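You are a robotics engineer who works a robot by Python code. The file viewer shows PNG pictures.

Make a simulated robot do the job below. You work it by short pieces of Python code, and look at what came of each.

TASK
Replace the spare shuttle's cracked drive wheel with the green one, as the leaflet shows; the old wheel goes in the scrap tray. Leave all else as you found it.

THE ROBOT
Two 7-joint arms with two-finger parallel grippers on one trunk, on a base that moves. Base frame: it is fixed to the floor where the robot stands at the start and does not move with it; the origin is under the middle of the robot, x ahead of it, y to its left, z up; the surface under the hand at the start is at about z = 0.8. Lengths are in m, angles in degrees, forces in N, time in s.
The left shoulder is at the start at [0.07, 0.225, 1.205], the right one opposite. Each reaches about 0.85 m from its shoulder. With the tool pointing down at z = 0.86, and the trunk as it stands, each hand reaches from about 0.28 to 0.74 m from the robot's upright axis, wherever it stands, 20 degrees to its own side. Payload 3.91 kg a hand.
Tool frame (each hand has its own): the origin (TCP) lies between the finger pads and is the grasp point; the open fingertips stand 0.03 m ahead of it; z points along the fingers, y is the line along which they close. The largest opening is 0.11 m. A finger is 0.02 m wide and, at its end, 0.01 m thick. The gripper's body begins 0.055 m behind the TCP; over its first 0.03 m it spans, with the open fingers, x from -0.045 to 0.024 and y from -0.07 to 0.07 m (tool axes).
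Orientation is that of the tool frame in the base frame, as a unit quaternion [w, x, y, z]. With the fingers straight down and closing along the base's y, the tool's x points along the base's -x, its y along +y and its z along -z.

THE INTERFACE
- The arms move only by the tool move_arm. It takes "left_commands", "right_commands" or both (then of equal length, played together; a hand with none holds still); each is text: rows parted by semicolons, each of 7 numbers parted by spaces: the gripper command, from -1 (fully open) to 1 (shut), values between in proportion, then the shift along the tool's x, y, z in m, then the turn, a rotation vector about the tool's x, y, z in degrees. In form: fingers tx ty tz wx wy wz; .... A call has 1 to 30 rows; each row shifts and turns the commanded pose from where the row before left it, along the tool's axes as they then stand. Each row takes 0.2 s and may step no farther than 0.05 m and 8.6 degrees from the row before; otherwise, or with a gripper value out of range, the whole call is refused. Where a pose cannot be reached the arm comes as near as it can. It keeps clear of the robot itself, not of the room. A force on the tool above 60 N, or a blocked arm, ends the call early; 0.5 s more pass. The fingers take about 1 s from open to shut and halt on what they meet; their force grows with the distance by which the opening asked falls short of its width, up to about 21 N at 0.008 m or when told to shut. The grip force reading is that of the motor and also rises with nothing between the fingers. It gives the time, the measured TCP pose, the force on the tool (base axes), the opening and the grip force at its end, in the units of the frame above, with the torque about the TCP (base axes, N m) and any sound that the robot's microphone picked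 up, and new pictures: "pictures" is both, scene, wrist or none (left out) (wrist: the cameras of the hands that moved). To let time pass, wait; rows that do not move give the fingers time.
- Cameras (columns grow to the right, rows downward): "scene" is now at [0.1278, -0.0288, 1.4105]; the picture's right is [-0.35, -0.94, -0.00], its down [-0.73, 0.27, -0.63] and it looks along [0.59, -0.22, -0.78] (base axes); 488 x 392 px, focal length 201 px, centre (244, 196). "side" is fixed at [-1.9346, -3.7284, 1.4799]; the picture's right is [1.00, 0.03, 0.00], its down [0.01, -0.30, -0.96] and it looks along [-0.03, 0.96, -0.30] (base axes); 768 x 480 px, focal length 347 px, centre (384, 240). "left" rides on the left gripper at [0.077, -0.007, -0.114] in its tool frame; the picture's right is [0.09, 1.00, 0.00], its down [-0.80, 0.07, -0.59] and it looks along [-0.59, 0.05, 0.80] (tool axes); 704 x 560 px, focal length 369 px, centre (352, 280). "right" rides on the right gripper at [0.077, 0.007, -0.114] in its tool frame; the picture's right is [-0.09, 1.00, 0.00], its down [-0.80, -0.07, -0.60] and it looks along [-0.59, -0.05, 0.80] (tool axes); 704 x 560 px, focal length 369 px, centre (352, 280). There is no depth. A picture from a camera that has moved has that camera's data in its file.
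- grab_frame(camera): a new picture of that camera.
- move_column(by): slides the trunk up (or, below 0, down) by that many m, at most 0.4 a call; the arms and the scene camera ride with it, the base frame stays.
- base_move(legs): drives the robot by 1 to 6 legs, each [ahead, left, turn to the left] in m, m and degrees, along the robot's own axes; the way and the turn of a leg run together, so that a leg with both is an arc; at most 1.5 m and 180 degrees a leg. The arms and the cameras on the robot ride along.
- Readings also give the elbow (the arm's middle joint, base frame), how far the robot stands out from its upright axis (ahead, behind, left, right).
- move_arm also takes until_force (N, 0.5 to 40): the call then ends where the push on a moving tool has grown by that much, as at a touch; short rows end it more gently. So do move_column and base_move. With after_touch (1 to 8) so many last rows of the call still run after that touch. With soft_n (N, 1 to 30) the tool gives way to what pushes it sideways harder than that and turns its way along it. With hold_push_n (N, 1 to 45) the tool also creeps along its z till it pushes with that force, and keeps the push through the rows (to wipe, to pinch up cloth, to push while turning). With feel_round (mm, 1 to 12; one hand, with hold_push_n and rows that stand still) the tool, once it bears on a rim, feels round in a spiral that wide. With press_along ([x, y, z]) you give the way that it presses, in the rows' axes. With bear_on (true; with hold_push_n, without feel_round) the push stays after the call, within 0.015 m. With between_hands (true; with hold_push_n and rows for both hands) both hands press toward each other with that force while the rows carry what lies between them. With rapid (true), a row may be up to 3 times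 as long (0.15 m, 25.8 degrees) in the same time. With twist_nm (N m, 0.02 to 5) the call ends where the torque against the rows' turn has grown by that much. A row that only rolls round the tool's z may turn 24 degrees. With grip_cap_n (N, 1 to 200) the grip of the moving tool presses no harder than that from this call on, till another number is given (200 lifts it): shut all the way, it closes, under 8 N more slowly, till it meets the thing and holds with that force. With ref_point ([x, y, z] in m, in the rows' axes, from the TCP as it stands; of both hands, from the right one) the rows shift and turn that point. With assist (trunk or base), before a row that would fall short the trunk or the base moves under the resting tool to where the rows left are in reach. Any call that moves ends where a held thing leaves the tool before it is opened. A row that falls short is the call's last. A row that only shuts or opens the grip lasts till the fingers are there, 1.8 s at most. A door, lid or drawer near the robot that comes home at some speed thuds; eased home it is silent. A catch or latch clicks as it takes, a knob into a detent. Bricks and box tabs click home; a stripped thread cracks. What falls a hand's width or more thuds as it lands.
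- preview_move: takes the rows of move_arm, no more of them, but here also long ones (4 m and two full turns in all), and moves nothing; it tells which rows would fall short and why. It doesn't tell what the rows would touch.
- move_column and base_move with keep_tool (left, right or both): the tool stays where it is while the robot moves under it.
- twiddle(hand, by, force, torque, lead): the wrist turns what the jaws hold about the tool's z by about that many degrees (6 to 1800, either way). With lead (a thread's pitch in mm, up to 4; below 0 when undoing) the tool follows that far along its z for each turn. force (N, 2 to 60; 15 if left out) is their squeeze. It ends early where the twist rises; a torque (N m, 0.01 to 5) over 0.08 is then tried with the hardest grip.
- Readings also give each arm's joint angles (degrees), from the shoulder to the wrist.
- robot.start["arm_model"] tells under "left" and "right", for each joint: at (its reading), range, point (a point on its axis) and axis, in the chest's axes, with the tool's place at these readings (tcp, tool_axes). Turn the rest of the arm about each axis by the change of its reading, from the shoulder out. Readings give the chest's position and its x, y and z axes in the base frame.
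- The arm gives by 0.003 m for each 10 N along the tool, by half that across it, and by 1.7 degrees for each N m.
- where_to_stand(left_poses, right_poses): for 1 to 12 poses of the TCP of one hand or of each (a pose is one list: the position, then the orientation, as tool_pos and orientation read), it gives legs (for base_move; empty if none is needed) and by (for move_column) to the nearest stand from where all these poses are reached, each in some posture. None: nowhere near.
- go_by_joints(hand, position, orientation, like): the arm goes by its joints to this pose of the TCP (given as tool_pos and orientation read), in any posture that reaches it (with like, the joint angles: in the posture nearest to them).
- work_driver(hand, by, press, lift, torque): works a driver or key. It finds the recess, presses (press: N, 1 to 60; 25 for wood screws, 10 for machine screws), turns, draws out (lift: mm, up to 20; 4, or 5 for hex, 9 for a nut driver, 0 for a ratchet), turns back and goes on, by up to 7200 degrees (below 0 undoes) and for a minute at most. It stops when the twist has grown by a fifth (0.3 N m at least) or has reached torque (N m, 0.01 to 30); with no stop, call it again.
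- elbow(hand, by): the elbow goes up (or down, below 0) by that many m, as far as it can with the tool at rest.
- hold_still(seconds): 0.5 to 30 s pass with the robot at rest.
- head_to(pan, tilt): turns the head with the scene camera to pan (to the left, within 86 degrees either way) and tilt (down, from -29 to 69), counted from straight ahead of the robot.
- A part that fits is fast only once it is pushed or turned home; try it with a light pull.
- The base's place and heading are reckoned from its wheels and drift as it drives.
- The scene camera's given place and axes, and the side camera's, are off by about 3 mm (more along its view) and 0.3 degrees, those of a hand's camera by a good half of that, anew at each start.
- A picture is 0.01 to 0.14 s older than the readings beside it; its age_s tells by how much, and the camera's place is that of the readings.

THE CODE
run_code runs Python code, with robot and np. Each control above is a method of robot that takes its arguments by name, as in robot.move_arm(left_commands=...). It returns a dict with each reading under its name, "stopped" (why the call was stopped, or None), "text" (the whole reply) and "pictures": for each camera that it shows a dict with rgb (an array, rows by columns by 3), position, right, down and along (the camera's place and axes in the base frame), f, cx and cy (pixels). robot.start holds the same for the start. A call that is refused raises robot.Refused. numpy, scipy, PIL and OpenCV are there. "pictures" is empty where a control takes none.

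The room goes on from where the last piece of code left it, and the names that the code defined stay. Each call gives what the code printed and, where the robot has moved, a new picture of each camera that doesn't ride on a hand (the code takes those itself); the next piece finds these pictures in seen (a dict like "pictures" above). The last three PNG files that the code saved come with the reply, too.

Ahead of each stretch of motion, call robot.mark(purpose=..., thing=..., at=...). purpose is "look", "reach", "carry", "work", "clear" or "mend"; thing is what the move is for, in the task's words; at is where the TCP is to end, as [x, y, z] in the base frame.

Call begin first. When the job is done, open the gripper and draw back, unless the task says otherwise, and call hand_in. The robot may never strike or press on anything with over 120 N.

Request:
begin()

```text
The code runs in /workdir/runs/start0.
time_s: 0.0
left_tool_pos: [0.5557, 0.005, 1.0566]
left_orientation: [-0.001, 0.0, 1.0, 0.0]
left_ft_force: [0.6, 0.0, 0.3]
left_moment: [0.03, -0.02, 0.01]
left_gripper_width: 0.1099
left_grasp_force: 0.1
left_joint angles: [115.6, 1.5, -111.0, 64.0, -83.7, 31.5, 149.5]
left_elbow: [0.3427, 0.2145, 1.3276]
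right_tool_pos: [0.4742, -0.3894, 1.1256]
right_orientation: [-0.001, 0.0, 1.0, 0.001]
right_ft_force: [-0.4, 0.2, -0.3]
right_moment: [0.0, 0.04, 0.01]
right_gripper_width: 0.11
right_grasp_force: 0.0
right_joint angles: [-22.7, 136.7, 23.4, 93.9, -78.5, 41.4, 117.4]
right_elbow: [0.171, -0.4243, 1.4042]
trunk travel left (down, up): [-0.7, 0.24]
robot x, y, heading: [-0.0002, -0.0018, 0.1]
stands out: [0.607, 0.265, 0.289, 0.505]
chest position: [0.0068, -0.0018, 1.2055]
chest axes: [[1.0, 0.0, -0.0044], [0.0, 1.0, 0.0017], [0.0044, -0.0017, 1.0]]
head pan, tilt: [-20.2, 50.6]
at 0 s; pictures: scene, side
```

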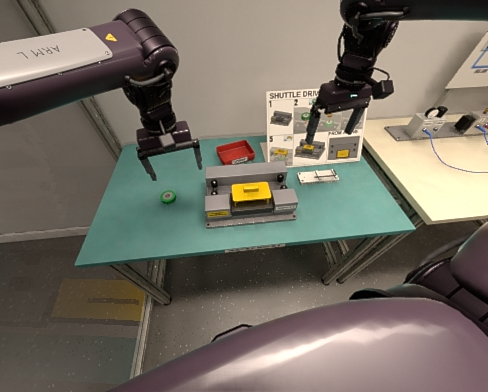

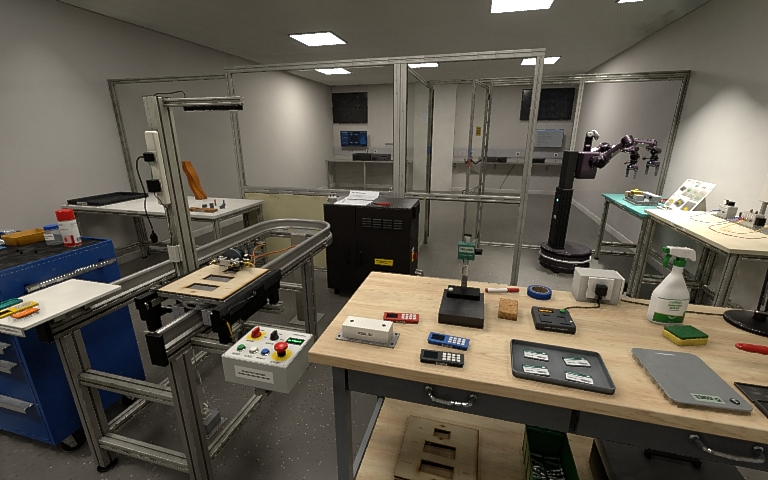

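```python
from PIL import Image
import json
def save(p,name,scale=1,crop=None):
    im=Image.fromarray(np.asarray(p['rgb']).astype(np.uint8))
    if crop: im=im.crop(crop)
    if scale!=1: im=im.resize((int(im.width*scale),int(im.height*scale)),Image.LANCZOS)
    im.save(name)
print(robot.start.keys())
print(robot.start['arm_model'])
fr={}
for c in ['scene','left','right']:
    r=robot.grab_frame(camera=c)
    print(r.keys())
    fr[c]=r['pictures'][c]
    print({k:v for k,v in fr[c].items() if k!='rgb'})
save(fr['scene'],'scene.png',4,(120,70,400,260))
save(fr['left'],'left.png',1.5)
save(fr['right'],'right.png',1.5)
```

```text
dict_keys(['stopped', 'text', 'time_s', 'left_tool_pos', 'left_orientation', 'left_ft_force', 'left_moment', 'left_gripper_width', 'left_grasp_force', 'left_joint angles', 'left_elbow', 'right_tool_pos', 'right_orientation', 'right_ft_force', 'right_moment', 'right_gripper_width', 'right_grasp_force', 'right_joint angles', 'right_elbow', 'trunk travel left (down, up)', 'robot x, y, heading', 'stands out', 'chest position', 'chest axes', 'head pan, tilt', 'pictures', 'arm_model'])
{'left': {'at': [115.6, 1.53, -111.0, 63.99, -83.65, 31.51, 149.47], 'range': [[-66.0, 170.0], [-23.0, 147.0], [-147.0, 147.0], [2.0, 144.0], [-84.0, 84.0], [-115.0, 115.0], [-172.0, 172.0]], 'point': [[0.0647, 0.157, 0.0002], [0.0647, 0.227, 0.0001], [0.1457, 0.2295, 0.0393], [0.3382, 0.2166, 0.1247], [0.511, -0.0104, 0.1103], [0.5453, 0.0093, 0.0466], [0.5457, 0.0092, -0.0084]], 'axis': [[0.0, -1.0, 0.0017], [-0.4361, 0.0015, 0.8999], [-0.8996, -0.0275, -0.4359], [0.3985, 0.3567, -0.8449], [-0.7301, -0.4342, -0.5277], [-0.5077, 0.8615, -0.0066], [-0.0084, 0.0026, 1.0]], 'slides': [False, False, False, False, False, False, False], 'tcp': [0.5469, 0.0088, -0.1434], 'tool_axes':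 [[-1.0, 0.0002, -0.0084], [0.0003, 1.0, -0.0026], [0.0084, -0.0026, -1.0]]}, 'right': {'at': [-22.65, 136.67, 23.43, 93.85, -78.51, 41.4, 117.43], 'range': [[-66.0, 170.0], [-23.0, 147.0], [-147.0, 147.0], [2.0, 144.0], [-84.0, 84.0], [-115.0, 115.0], [-172.0, 172.0]], 'point': [[0.0647, -0.153, 0.0007], [0.0647, -0.223, 0.0009], [0.0897, -0.2846, 0.0615], [0.1669, -0.4227, 0.201], [0.4392, -0.3406, 0.1736], [0.4625, -0.3848, 0.1176], [0.4629, -0.3849, 0.0626]], 'axis': [[0.0, -1.0, 0.0017], [-0.9245, 0.0007, 0.3811], [0.2772, -0.685, 0.6737], [-0.1277, 0.6687, 0.7325], [0.3406, -0.664, 0.6656], [0.8874, 0.4609, 0.0058], [0.0078, -0.0025, -1.0]], 'slides': [False, False, False, False, False, False, False], 'tcp': [0.464, -0.3853, -0.0724], 'tool_axes': [[-1.0, -0.0003, -0.0078], [-0.0003, 1.0, -0.0025], [0.0078, -0.0025, -1.0]]}}
dict_keys(['stopped', 'text', 'taken', 'pictures'])
{'position': array([ 0.1278, -0.0288,  1.4105]), 'right': array([-3.461e-01, -9.382e-01, -1.000e-04]), 'down': array([-0.7283,  0.2687, -0.6304]), 'along': array([ 0.5915, -0.2181, -0.7763]), 'f': 201.1, 'cx': 244.0, 'cy': 196.0, 'age_s': 0.09}
dict_keys(['stopped', 'text', 'taken', 'pictures'])
{'position': array([ 4.7880e-01, -1.0000e-03,  1.1714e+00]), 'right': array([-0.0883,  0.996 ,  0.0017]), 'down': array([0.802 , 0.0701, 0.5932]), 'along': array([ 0.5907,  0.0538, -0.8051]), 'f': 369.4, 'cx': 352.0, 'cy': 280.0, 'age_s': 0.098}
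dict_keys(['stopped', 'text', 'taken', 'pictures'])
{'position': array([ 0.3963, -0.3829,  1.2416]), 'right': array([0.0886, 0.996 , 0.0019]), 'down': array([ 0.8024, -0.0726,  0.5924]), 'along': array([ 0.5902, -0.0509, -0.8056]), 'f': 369.4, 'cx': 352.0, 'cy': 280.0, 'age_s': 0.073}
at 0 s; pictures: scene.png, left.png, right.png
```

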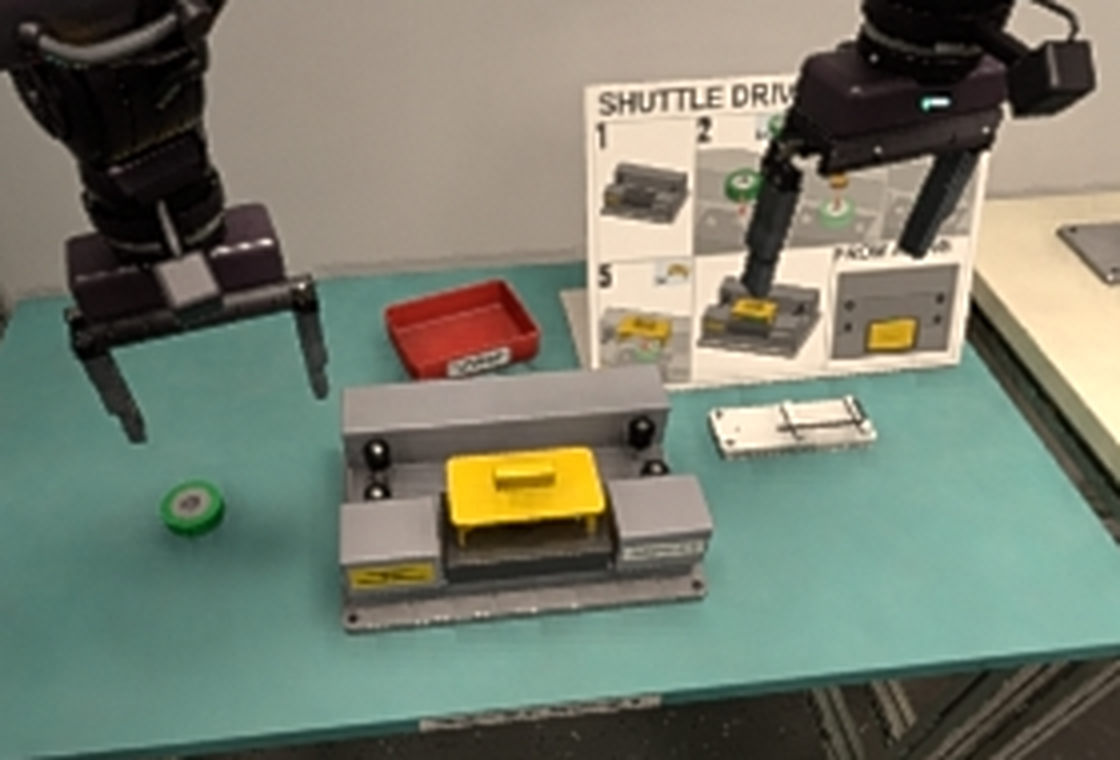

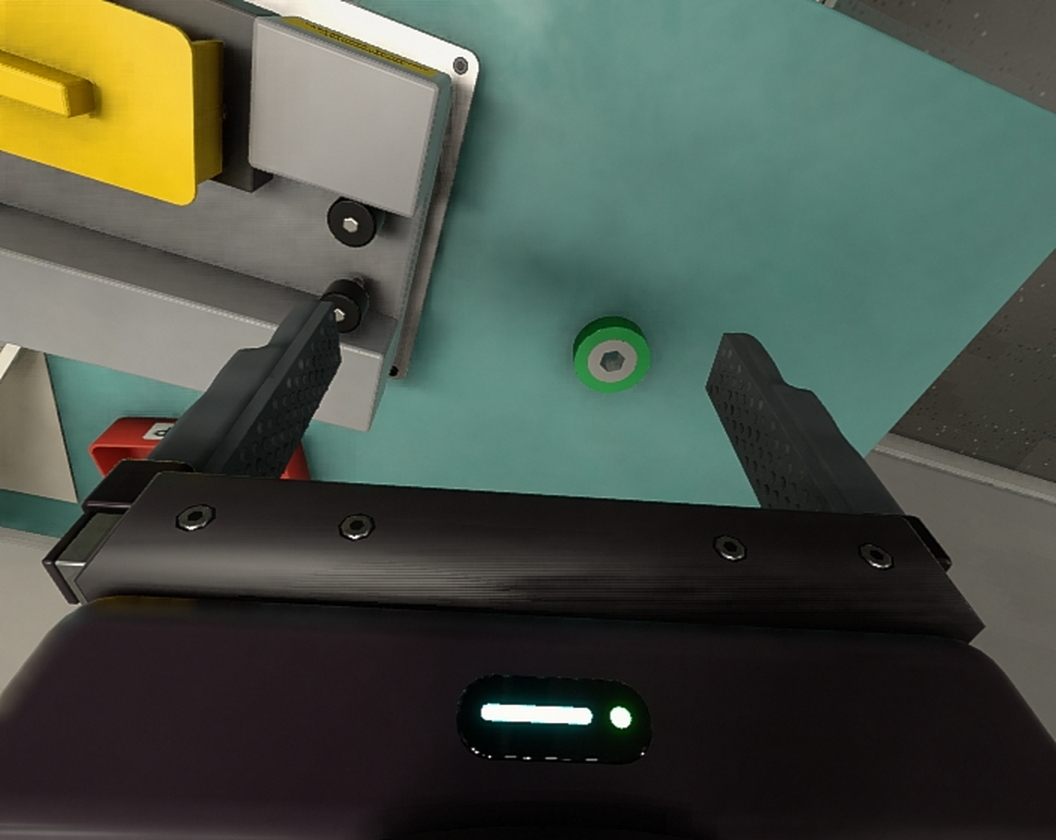

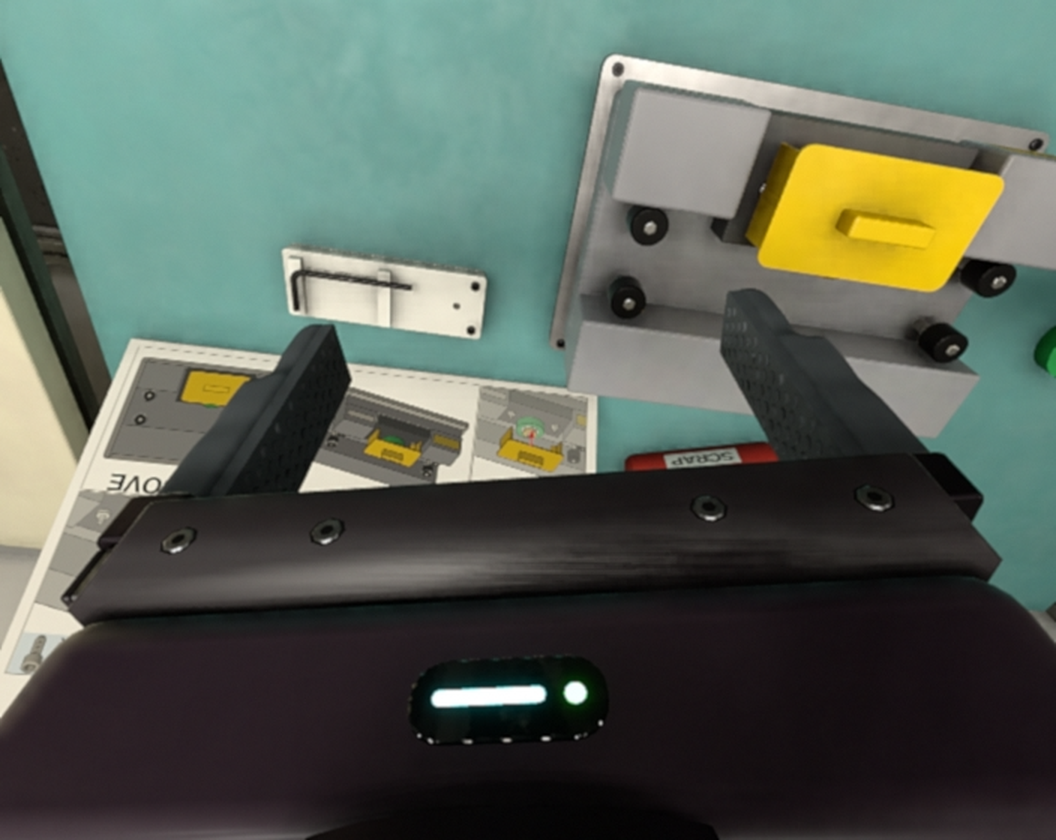

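```python
from scipy.spatial.transform import Rotation as Rot
def ray(p,u,v):
    d=np.array(p['along'])+np.array(p['right'])*(u-p['cx'])/p['f']+np.array(p['down'])*(v-p['cy'])/p['f']
    return np.array(p['position']),d/np.linalg.norm(d)
def onz(p,u,v,z):
    o,d=ray(p,u,v); return o+d*(z-o[2])/d[2]
def tri(*obs):
    A=np.zeros((3,3));b=np.zeros(3)
    for p,u,v in obs:
        o,d=ray(p,u,v);M=np.eye(3)-np.outer(d,d);A+=M;b+=M@o
    x=np.linalg.solve(A,b)
    return x,[float(np.linalg.norm(np.cross(x-ray(p,u,v)[0],ray(p,u,v)[1]))) for p,u,v in obs]
def proj(p,X):
    d=np.array(X)-p['position'];z=d@p['along']
    return p['cx']+p['f']*(d@p['right'])/z,p['cy']+p['f']*(d@p['down'])/z
np.set_printoptions(precision=4,suppress=True)
L,R,S=fr['left'],fr['right'],fr['scene']
s=lambda u,v:(S,120+u/4,70+v/4)
l=lambda u,v:(L,u/1.5,v/1.5)
r_=lambda u,v:(R,u/1.5,v/1.5)
print('plate screw near-left',tri(l(460,66),r_(1036,144),s(353,619)))
print('plate screw near-right',tri(r_(618,69),s(697,586)))
print('roller L near',tri(l(350,225),r_(997,281)))
print('roller L far',tri(l(339,316),r_(954,351),s(378,452)))
print('wheel',tri(l(612,361),s(192,501)))
print('leaflet bottom right',tri(r_(131,340),s(961,364)))
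print('leaflet bottom left',tri(r_(597,395),s(596,390)), onz(R,597/1.5,395/1.5,0.8))
print('key rest',onz(R,298/1.5,275/1.5,0.82),onz(R,410/1.5,287/1.5,0.82),tri(r_(298,275),s(862,428)))
print('tray',onz(*s(460,325),0.82))
save(fr['right'],'right.png',4,(170,140,370,260))
save(fr['right'],'right2.png',4,(50,210,420,350))
save(fr['scene'],'scene.png',8,(255,80,385,175))
```

```text
plate screw near-left (array([ 0.5035, -0.036 ,  0.817 ]), [0.0022849375946543534, 0.0022175755949812473, 0.001610921151589709])
plate screw near-right (array([ 0.4304, -0.3271,  0.8204]), [0.0002736716935530556, 0.0002736716935531324])
roller L near (array([ 0.5707, -0.0818,  0.888 ]), [0.002055750763241462, 0.002055750763241524])
roller L far (array([ 0.6202, -0.0948,  0.8894]), [0.0035860304624532884, 0.0018572285461254604, 0.004623571939866013])
wheel (array([0.6707, 0.0743, 0.8317]), [0.0018446378374368175, 0.0018446378374368038])
leaflet bottom right (array([ 0.5887, -0.7416,  0.8197]), [0.002843148445448126, 0.0028431484454480424])
leaflet bottom left (array([ 0.678 , -0.3445,  0.8288]), [0.0012403519081481392, 0.001240351908148187]) [ 0.6962 -0.3424  0.8   ]
key rest [ 0.5469 -0.5782  0.82  ] [ 0.5647 -0.4921  0.82  ] (array([ 0.5449, -0.5802,  0.8192]), [0.002810994404266651, 0.0028109944042665406])
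tray [ 0.8418 -0.2478  0.82  ]
at 0 s; pictures: right.png, right2.png, scene.png
```

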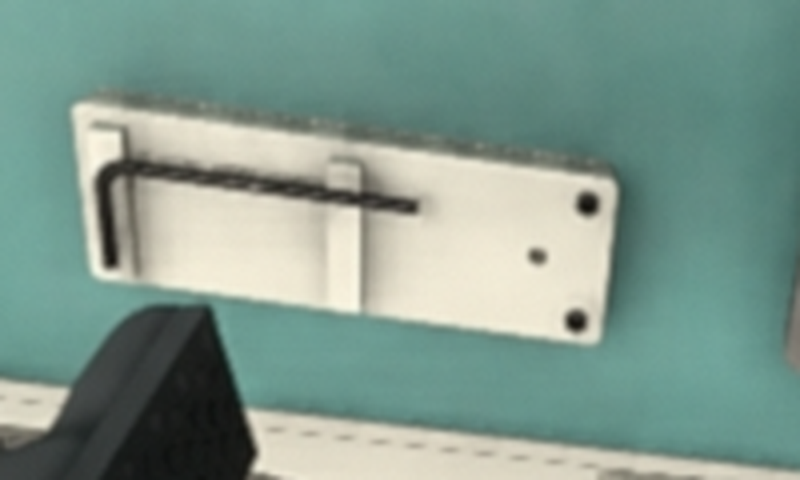

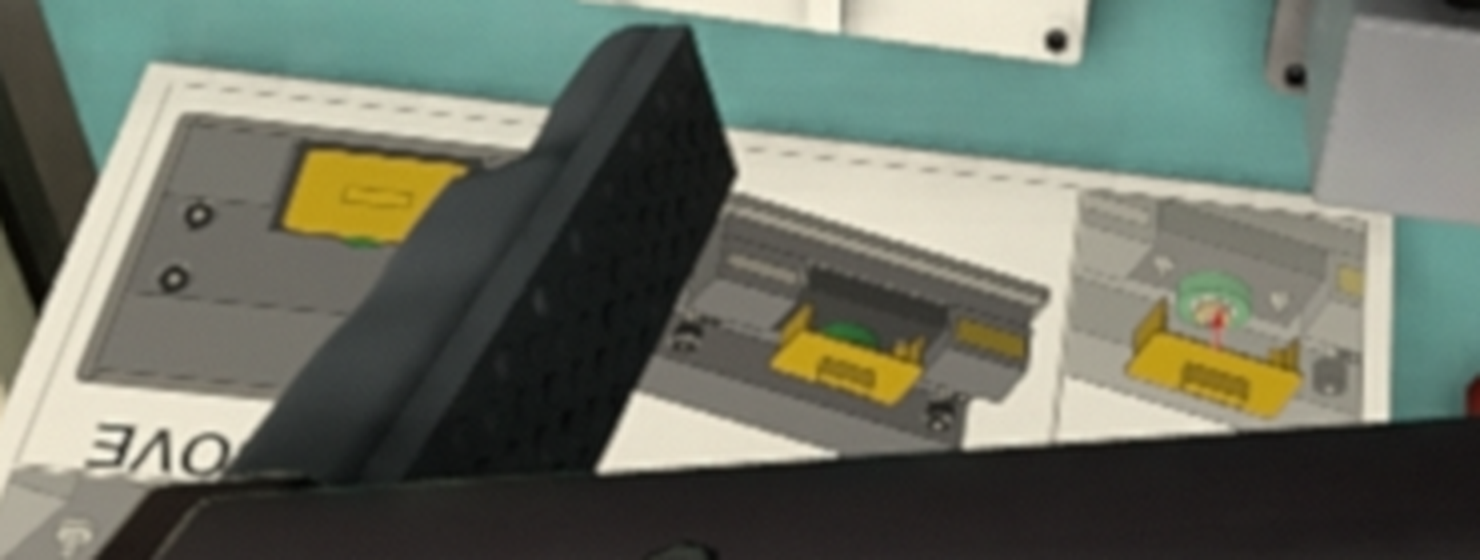

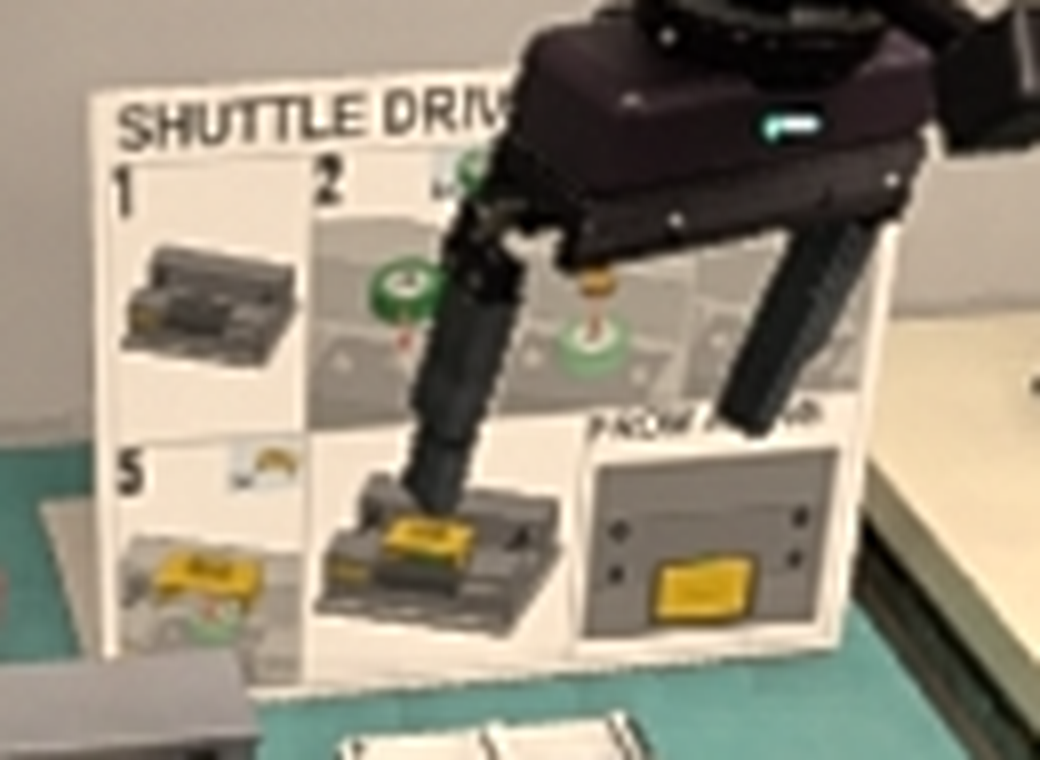

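```python
from scipy.spatial.transform import Slerp
st=dict(robot.start)
def q2R(q): return Rot.from_quat([q[1],q[2],q[3],q[0]])
def R2q(r):
    x=r.as_quat(); return [float(x[3]),float(x[0]),float(x[1]),float(x[2])]
def upd(r):
    for k,v in r.items():
        if k not in('pictures',): st[k]=v
    return r
def pose(h): return np.array(st[h+'_tool_pos'],float),q2R(st[h+'_orientation'])
grip={'left':-1.0,'right':-1.0}
def gw(w): return float(np.clip(1-2*w/0.11,-1,1))
DOWN=Rot.from_matrix(np.array([[-1,0,0],[0,1,0],[0,0,-1.]]))
def ori(yaw=0,tilt=0,roll=0):
    # yaw about base z; tilt>0: fingers point ahead; roll about the ahead axis
    return Rot.from_euler('z',yaw,degrees=True)*Rot.from_euler('x',roll,degrees=True)*Rot.from_euler('y',-tilt,degrees=True)*DOWN
def plan(h,wps,step=0.04,astep=7.5,start=None,n=None,ease=True):
    # wps: list of (pos,Rot or None,grip or None)
    p0,R0=start if start else pose(h); g0=grip[h]
    P=[p0];RR=[R0];G=[g0]
    for w in wps:
        P.append(np.array(w[0],float)); RR.append(w[1] if len(w)>1 and w[1] is not None else RR[-1]); G.append(w[2] if len(w)>2 and w[2] is not None else G[-1])
    seg=[max(np.linalg.norm(P[i+1]-P[i])/step,np.degrees((RR[i].inv()*RR[i+1]).magnitude())/astep,1e-3) for i in range(len(wps))]
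    cum=np.concatenate([[0],np.cumsum(seg)])
    out=[]
    for i in range(len(wps)):
        k=int(np.ceil(seg[i]-1e-6)); k=max(k,1)
        ts=list(np.arange(1,k+1)/k)
        if ease and i==len(wps)-1 and k>=2: ts=ts[:-1]+[1-0.35/k,1]
        if ease and i==0 and k>=2: ts=[0.4/k]+ts
        for t in ts:
            out.append((P[i]+(P[i+1]-P[i])*t, RR[i]*Rot.from_rotvec((RR[i].inv()*RR[i+1]).as_rotvec()*t), G[i]+(G[i+1]-G[i])*t))
    rows=[];p,Rr=p0,R0
    for q,Q,g in out:
        t=Rr.inv().apply(q-p); w=np.degrees((Rr.inv()*Q).as_rotvec())
        rows.append([g,*t,*w]); p,Rr=q,Q
    return rows
def txt(rows): return '; '.join(' '.join('%.5f'%x for x in r) for r in rows)
def brief(r,hs=('left','right')):
    print('t',r.get('time_s'),'stopped:',r.get('stopped'))
    for h in hs:
        Rr=q2R(st[h+'_orientation'])
        print(h,'pos',st[h+'_tool_pos'],'z',Rr.apply([0,0,1]),'y',Rr.apply([0,1,0]),'F',st[h+'_ft_force'],'M',st[h+'_moment'],'w',st[h+'_gripper_width'],'g',st[h+'_grasp_force'],'J',st[h+'_joint angles'])
    known=('time_s','left_','right_','trunk travel','robot x','stands out','chest','head pan')
    for ln in r['text'].split('\n'):
        if not ln.startswith(known): print('  >',ln)
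def go(h,wps,pictures='wrist',step=0.04,astep=7.5,extra=0,ease=True,quiet=False,**kw):
    rows=plan(h,wps,step,astep,ease=ease)
    rows+= [[rows[-1][0],0,0,0,0,0,0]]*extra
    r=None
    for i in range(0,len(rows),30):
        ch=rows[i:i+30]
        r=upd(robot.move_arm(**{h+'_commands':txt(ch)},pictures=pictures if i+30>=len(rows) else 'none',**kw))
        grip[h]=ch[-1][0]
        if r['stopped']: break
    if not quiet: brief(r,(h,))
    return r
def prev(h,wps,**k):
    rows=plan(h,wps,step=0.2,astep=30,ease=False,**k)
    r=robot.preview_move(**{h+'_commands':txt(rows)}); print(r['text'])
tp=[0.53,-0.49,1.16]
prev('right',[(tp,ori(-12,32))])
robot.mark(purpose='look',thing='leaflet',at=tp)
r=go('right',[(tp,ori(-12,32))])
p=r['pictures']['right']; leaf=p
Image.fromarray(p['rgb']).rotate(180).resize((1408,1120),Image.LANCZOS).save('leaf.png')
```

```text
every row is in reach
t 2.5 stopped: None
right pos [0.5276, -0.4891, 1.1615] z [ 0.5182 -0.1089 -0.8483] y [0.2085 0.978  0.0018] F [0.2, 0.0, 0.5] M [0.0, 0.03, 0.03] w 0.11 g 0.1 J [-4.5, 118.7, 13.7, 96.9, -64.2, 13.9, 124.0]
  > right joints allow a turn about the tool's z of: [50.0, -310.0]
at 3 s; pictures: scene, side, leaf.png
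```

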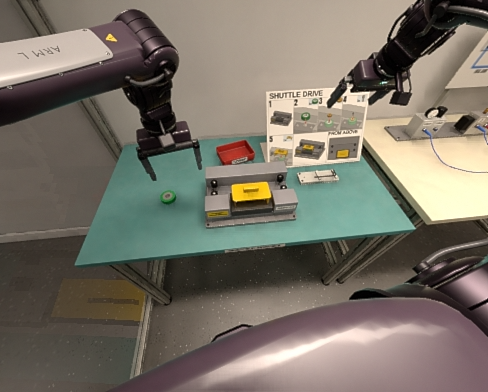

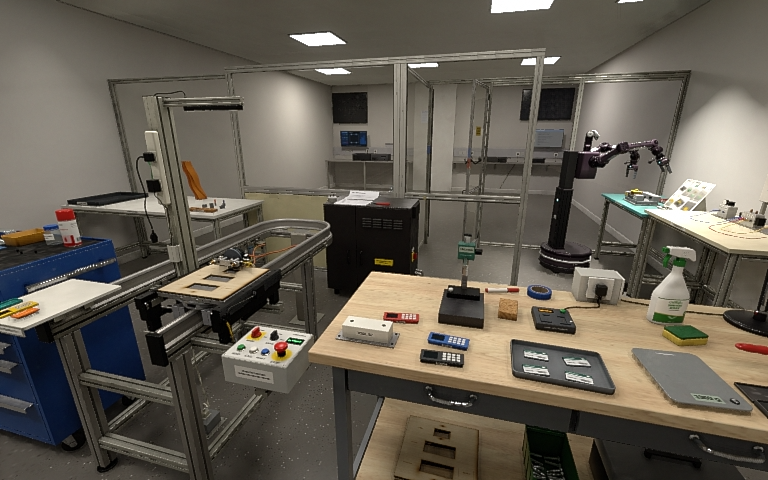

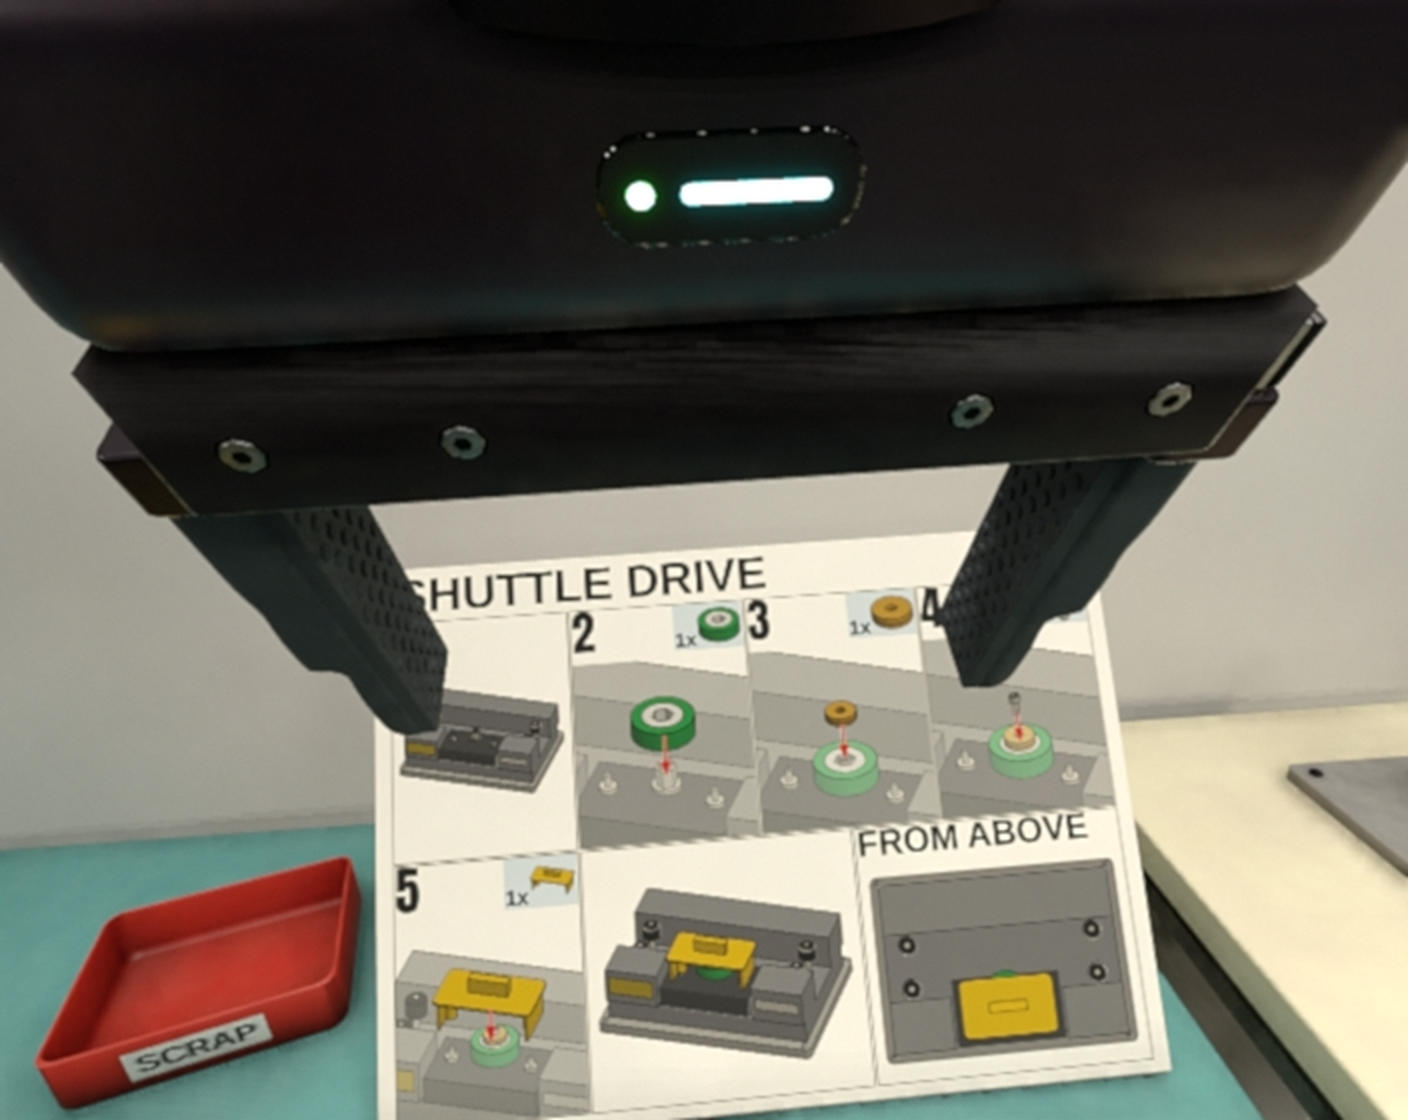

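```python
im=Image.fromarray(leaf['rgb']).rotate(180)
im.crop((280,290,570,430)).resize((290*5,140*5),Image.LANCZOS).save('a.png')
im.crop((190,410,590,560)).resize((400*4,150*4),Image.LANCZOS).save('b.png')
a=Image.fromarray(L['rgb']).crop((0,0,340,200)).resize((340*4,800),Image.LANCZOS);a.save('c.png')
```

```text
at 3 s; pictures: a.png, b.png, c.png
```

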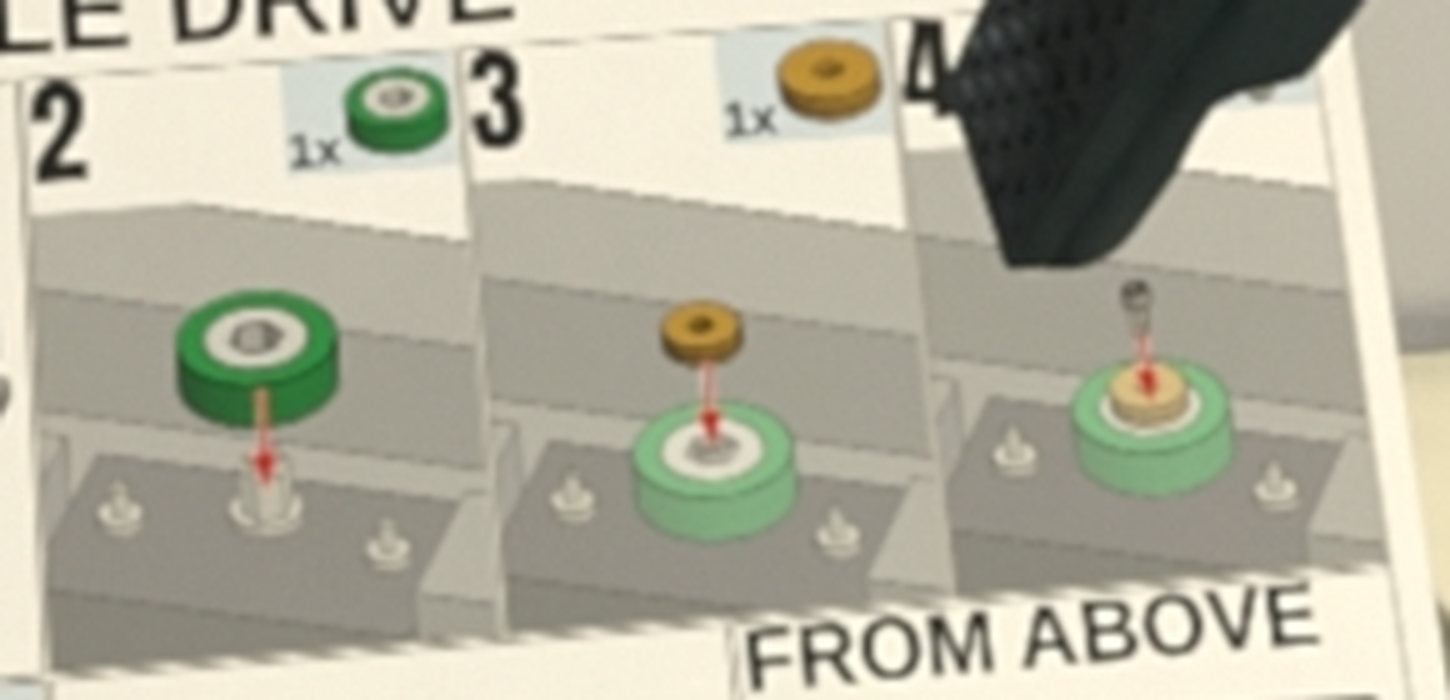

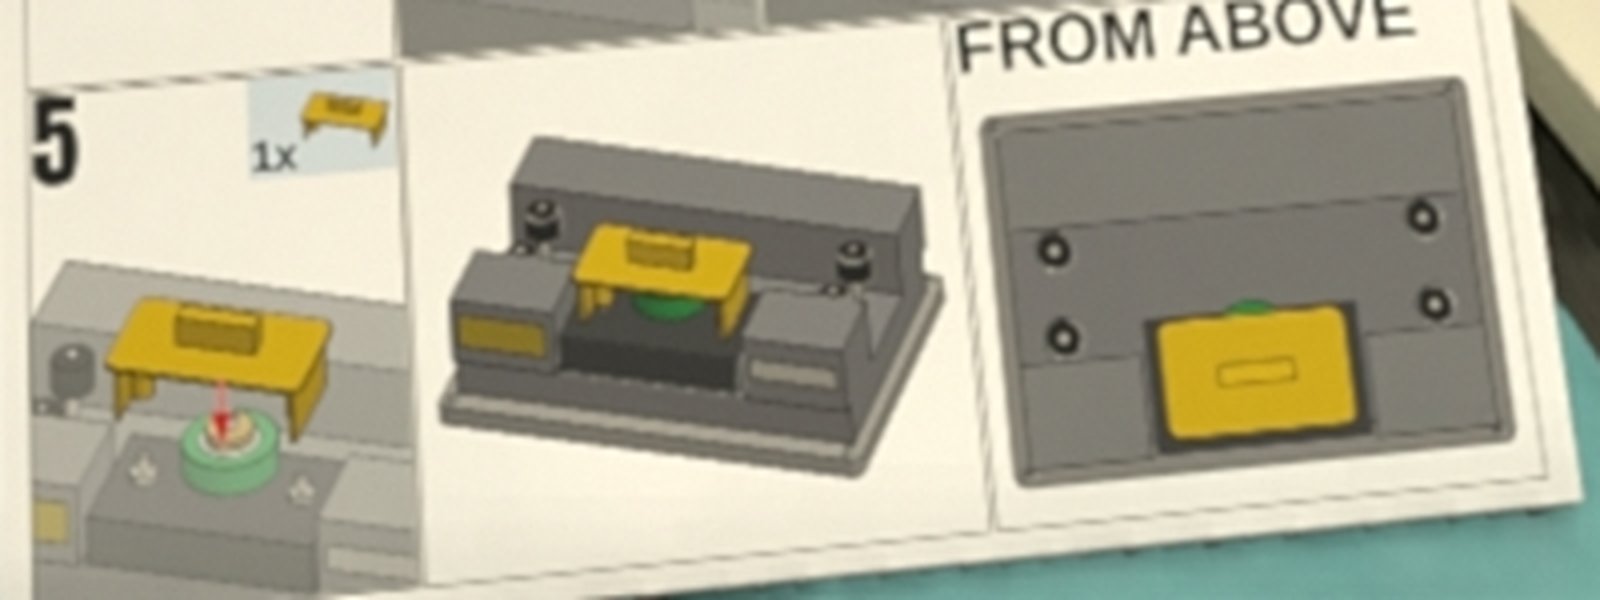

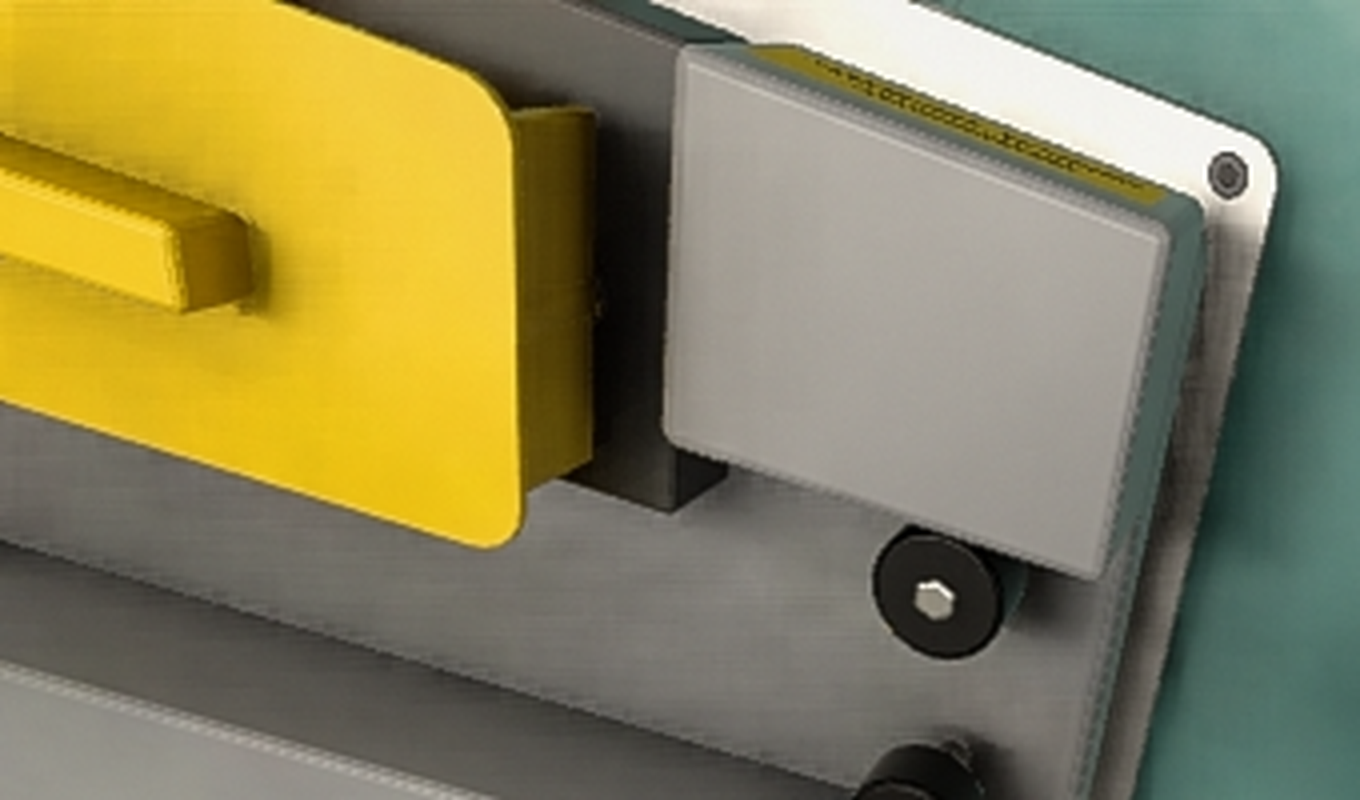

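```python
from PIL import ImageDraw
def zoom(p,name,box,sc,pts=(),grid=10,gamma=1.0):
    a=np.asarray(p['rgb']).astype(np.float32)/255
    a=(255*a**gamma).astype(np.uint8)
    im=Image.fromarray(a).crop(box).resize((int((box[2]-box[0])*sc),int((box[3]-box[1])*sc)),Image.BICUBIC)
    d=ImageDraw.Draw(im)
    if grid:
        for u in range((box[0]//grid+1)*grid,box[2],grid):
            x=(u-box[0])*sc; d.line([x,0,x,6],fill=(255,0,0)); 
            if (u//grid)%2==0: d.text((x+2,6),str(u),fill=(255,0,0))
        for v in range((box[1]//grid+1)*grid,box[3],grid):
            y=(v-box[1])*sc; d.line([0,y,6,y],fill=(255,0,0)); 
            if (v//grid)%2==0: d.text((8,y-4),str(v),fill=(255,0,0))
    for X in pts:
        u,v=proj(p,X); x,y=(u-box[0])*sc,(v-box[1])*sc
        d.line([x-4,y,x+4,y],fill=(255,0,255)); d.line([x,y-4,x,y+4],fill=(255,0,255))
    im.save(name)
zoom(R,'a.png',(470,70,704,220),6)
zoom(seen['scene'],'b.png',(195,155,345,235),9)
```

```text
at 3 s; pictures: a.png, b.png
```

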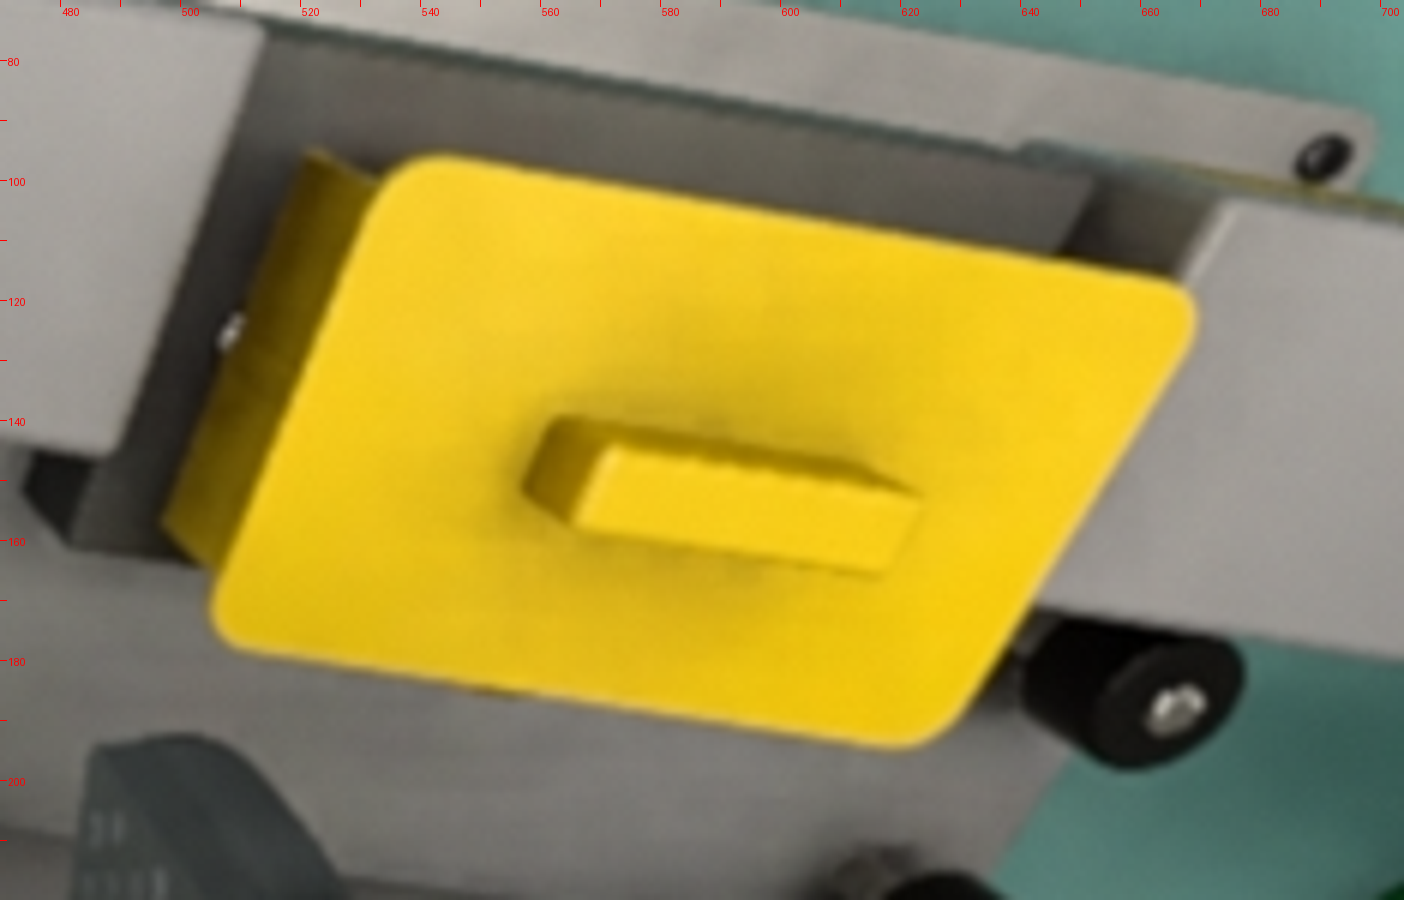

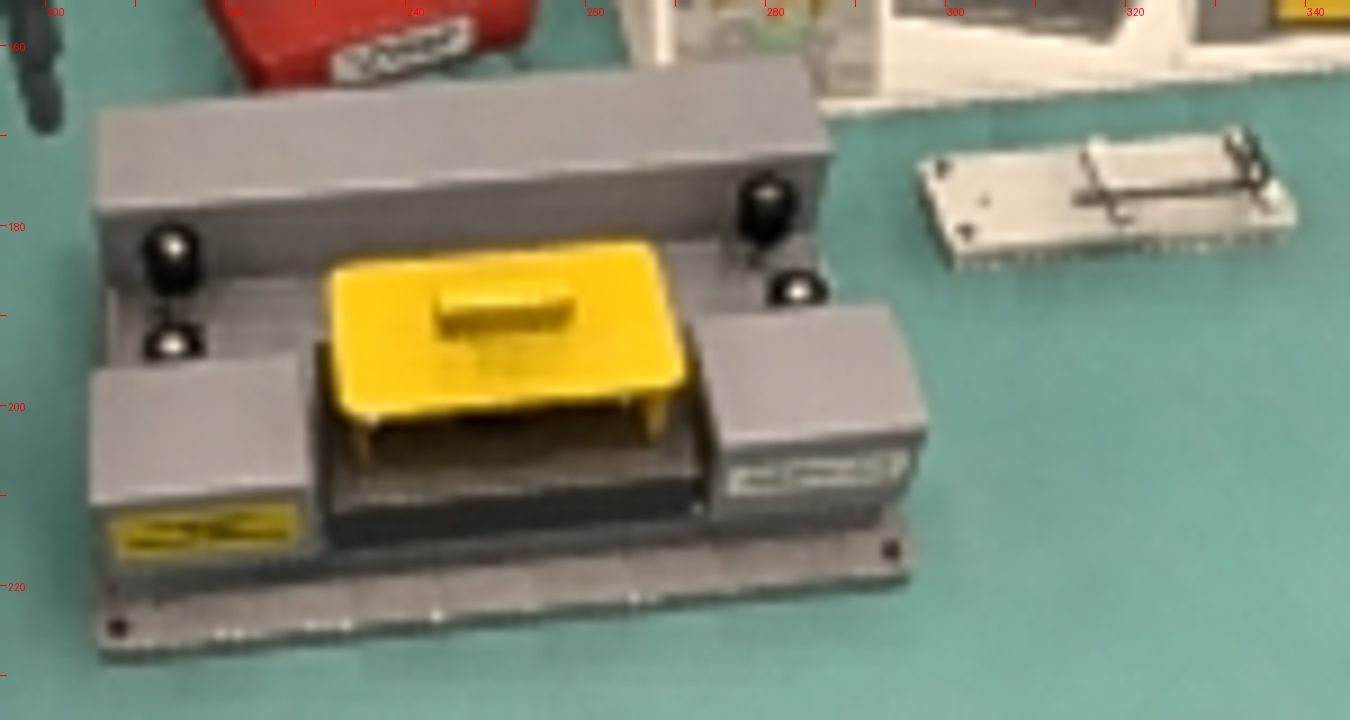

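```python
ra=lambda x,y:(R,470+x/6,70+y/6)
lc=lambda x,y:(L,x/4,y/4)
S2=seen['scene'];sb=lambda x,y:(S2,195+x/9,155+y/9)
print('handle top near-left',tri(ra(924,494),lc(172,226)))
print('handle top far-left',tri(ra(882,577),lc(184,313)))
for z in (0.925,0.93,0.935):
    print(z,[onz(*ra(*q),z) for q in [(924,494),(882,577),(570,528),(610,446)]])
print('cover far-left corner',tri(ra(935,738),lc(512,542)))
print('cover near-left corner',tri(ra(1190,293),lc(497,92)))
print('roller',tri(ra(1176,709),lc(934,599),sb(172,345)))
print('plate screw',tri(ra(1324,157),lc(1227,174),sb(118,628)))
print('left block near-right corner',tri(ra(1228,203),lc(683,47)))
print('handle base',onz(*ra(555,416),0.915),onz(*ra(522,487),0.915))
print('rest holes',tri((R,170+588/4,140+203/4),sb(965,231)),tri((R,170+576/4,140+320/4),sb(942,167)),tri((R,170+538/4,140+256/4),sb(985,201)))
```

```text
handle top near-left (array([ 0.5134, -0.1675,  0.9345]), [0.0018822398224629046, 0.0018822398224628816])
handle top far-left (array([ 0.5244, -0.1697,  0.935 ]), [0.0016570242173607505, 0.001657024217360689])
0.925 [array([ 0.515 , -0.1609,  0.925 ]), array([ 0.5267, -0.1628,  0.925 ]), array([ 0.5154, -0.2096,  0.925 ]), array([ 0.5042, -0.2069,  0.925 ])]
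0.93 [array([ 0.5131, -0.1644,  0.93  ]), array([ 0.5247, -0.1663,  0.93  ]), array([ 0.5135, -0.2124,  0.93  ]), array([ 0.5025, -0.2097,  0.93  ])]
0.935 [array([ 0.5112, -0.1679,  0.935 ]), array([ 0.5226, -0.1698,  0.935 ]), array([ 0.5117, -0.2151,  0.935 ]), array([ 0.5008, -0.2125,  0.935 ])]
cover far-left corner (array([ 0.5579, -0.1413,  0.9183]), [0.0014602169686404906, 0.001460216968640713])
cover near-left corner (array([ 0.495 , -0.1279,  0.9165]), [0.0020139747876937618, 0.0020139747876938966])
roller (array([ 0.5701, -0.0828,  0.8904]), [0.0017335211415129735, 0.0022662464238069656, 0.0020444292640185006])
plate screw (array([ 0.5035, -0.036 ,  0.8171]), [0.002006333629018893, 0.002032343417398502, 0.001526025829992732])
left block near-right corner (array([ 0.489 , -0.1097,  0.8938]), [0.0014457052217644718, 0.001445705221764375])
handle base [ 0.5026 -0.2103  0.915 ] [ 0.5124 -0.2126  0.915 ]
rest holes (array([ 0.5663, -0.4387,  0.8264]), [0.00021090786972203447, 0.00021090786972191483]) (array([ 0.6026, -0.4475,  0.8293]), [0.0002710155807428943, 0.00027101558074288986]) (array([ 0.5809, -0.4568,  0.8259]), [0.0008672489436897085, 0.00086724894368984])
at 3 s; pictures: none, as the robot has not moved
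```

```python
def tool2w(h,v,s=None):
    s=s or st
    return np.array(s[h+'_tool_pos'])+q2R(s[h+'_orientation']).apply(v)
pts=[tool2w('left',[x,y,0.03],robot.start) for x in(-0.01,0.01) for y in (-0.055,0.055)]
zoom(L,'a.png',(170,180,270,280),8,pts,gamma=0.6)
zoom(L,'b.png',(450,200,550,300),8,pts,gamma=0.6)
a=Image.open('a.png');b=Image.open('b.png');c=Image.new('RGB',(1600,800));c.paste(a,(0,0));c.paste(b,(800,0));c.save('a.png')
pts=[tool2w('right',[x,y,0.03],robot.start) for x in(-0.01,0.01) for y in (-0.055,0.055)]
zoom(R,'c.png',(170,195,270,295),8,pts,gamma=0.6)
zoom(R,'b.png',(450,175,550,275),8,pts,gamma=0.6)
a=Image.open('c.png');b=Image.open('b.png');c=Image.new('RGB',(1600,800));c.paste(a,(0,0));c.paste(b,(800,0));c.save('b.png')
import os; os.remove('c.png')
for yaw in (-14,-104,76):
    print(yaw); prev('left',[([0.513,-0.191,1.03],ori(yaw)),([0.513,-0.191,0.95],ori(yaw))])
for u,v in [(76,264),(414,229),(364,135),(125,146),(255,248)]: print(onz(S2,u,v,0.81))
print(robot.start['text'])
```

```text
-14
left hand would fall short: row 2, 3 (row 2: the arm would meet the robot's body; short by 0.089 m and 6.0 degrees; no clear posture reaches the last pose from here; it does with the base 0.0 m ahead and -0.1 to the left; it does with the tool turned by [-15.0, 4.0, 0.0] degrees about the base axes; with assist the robot looks for a place from which the rows are in reach)
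-104
left hand would fall short: row 3, 4, 5 (row 3: the arm would meet the robot's body; short by 0.038 m and 19.0 degrees; no clear posture reaches the last pose from here; it does with the base 0.0 m ahead and -0.1 to the left; it does with the tool turned by [-13.0, -8.0, 0.0] degrees about the base axes; with assist the robot looks for a place from which the rows are in reach)
76
left hand would fall short: row 1, 2, 3, 4 (row 1: joint 5, 7 at its end (1 is at the shoulder); short by 0.01 m and 4.0 degrees; no clear posture reaches the last pose from here; it does with the base 0.0 m ahead and -0.1 to the left; it does with the tool turned by [-13.0, -8.0, 0.0] degrees about the base axes; with assist the robot looks for a place from which the rows are in reach)
[0.513  0.3699 0.81  ]
[ 0.25   -0.6894  0.81  ]
[ 0.7497 -0.9116  0.81  ]
[1.0764 0.2333 0.81  ]
[ 0.3734 -0.157   0.81  ]
time_s: 0.0
left_tool_pos: [0.5557, 0.005, 1.0566]
left_orientation: [-0.001, 0.0, 1.0, 0.0]
left_ft_force: [0.6, 0.0, 0.3]
left_moment: [0.03, -0.02, 0.01]
left_gripper_width: 0.1099
left_grasp_force: 0.1
left_joint angles: [115.6, 1.5, -111.0, 64.0, -83.7, 31.5, 149.5]
left_elbow: [0.3427, 0.2145, 1.3276]
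right_tool_pos: [0.4742, -0.3894, 1.1256]
right_orientation: [-0.001, 0.0, 1.0, 0.001]
right_ft_force: [-0.4, 0.2, -0.3]
right_moment: [0.0, 0.04, 0.01]
right_gripper_width: 0.11
right_grasp_force: 0.0
right_joint angles: [-22.7, 136.7, 23.4, 93.9, -78.5, 41.4, 117.4]
right_elbow: [0.171, -0.4243, 1.4042]
trunk travel left (down, up): [-0.7, 0.24]
robot x, y, heading: [-0.0002, -0.0018, 0.1]
stands out: [0.607, 0.265, 0.289, 0.505]
chest position: [0.0068, -0.0018, 1.2055]
chest axes: [[1.0, 0.0, -0.0044], [0.0, 1.0, 0.0017], [0.0044, -0.0017, 1.0]]
head pan, tilt: [-20.2, 50.6]
at 3 s; pictures: scene, side, a.png, b.png
```

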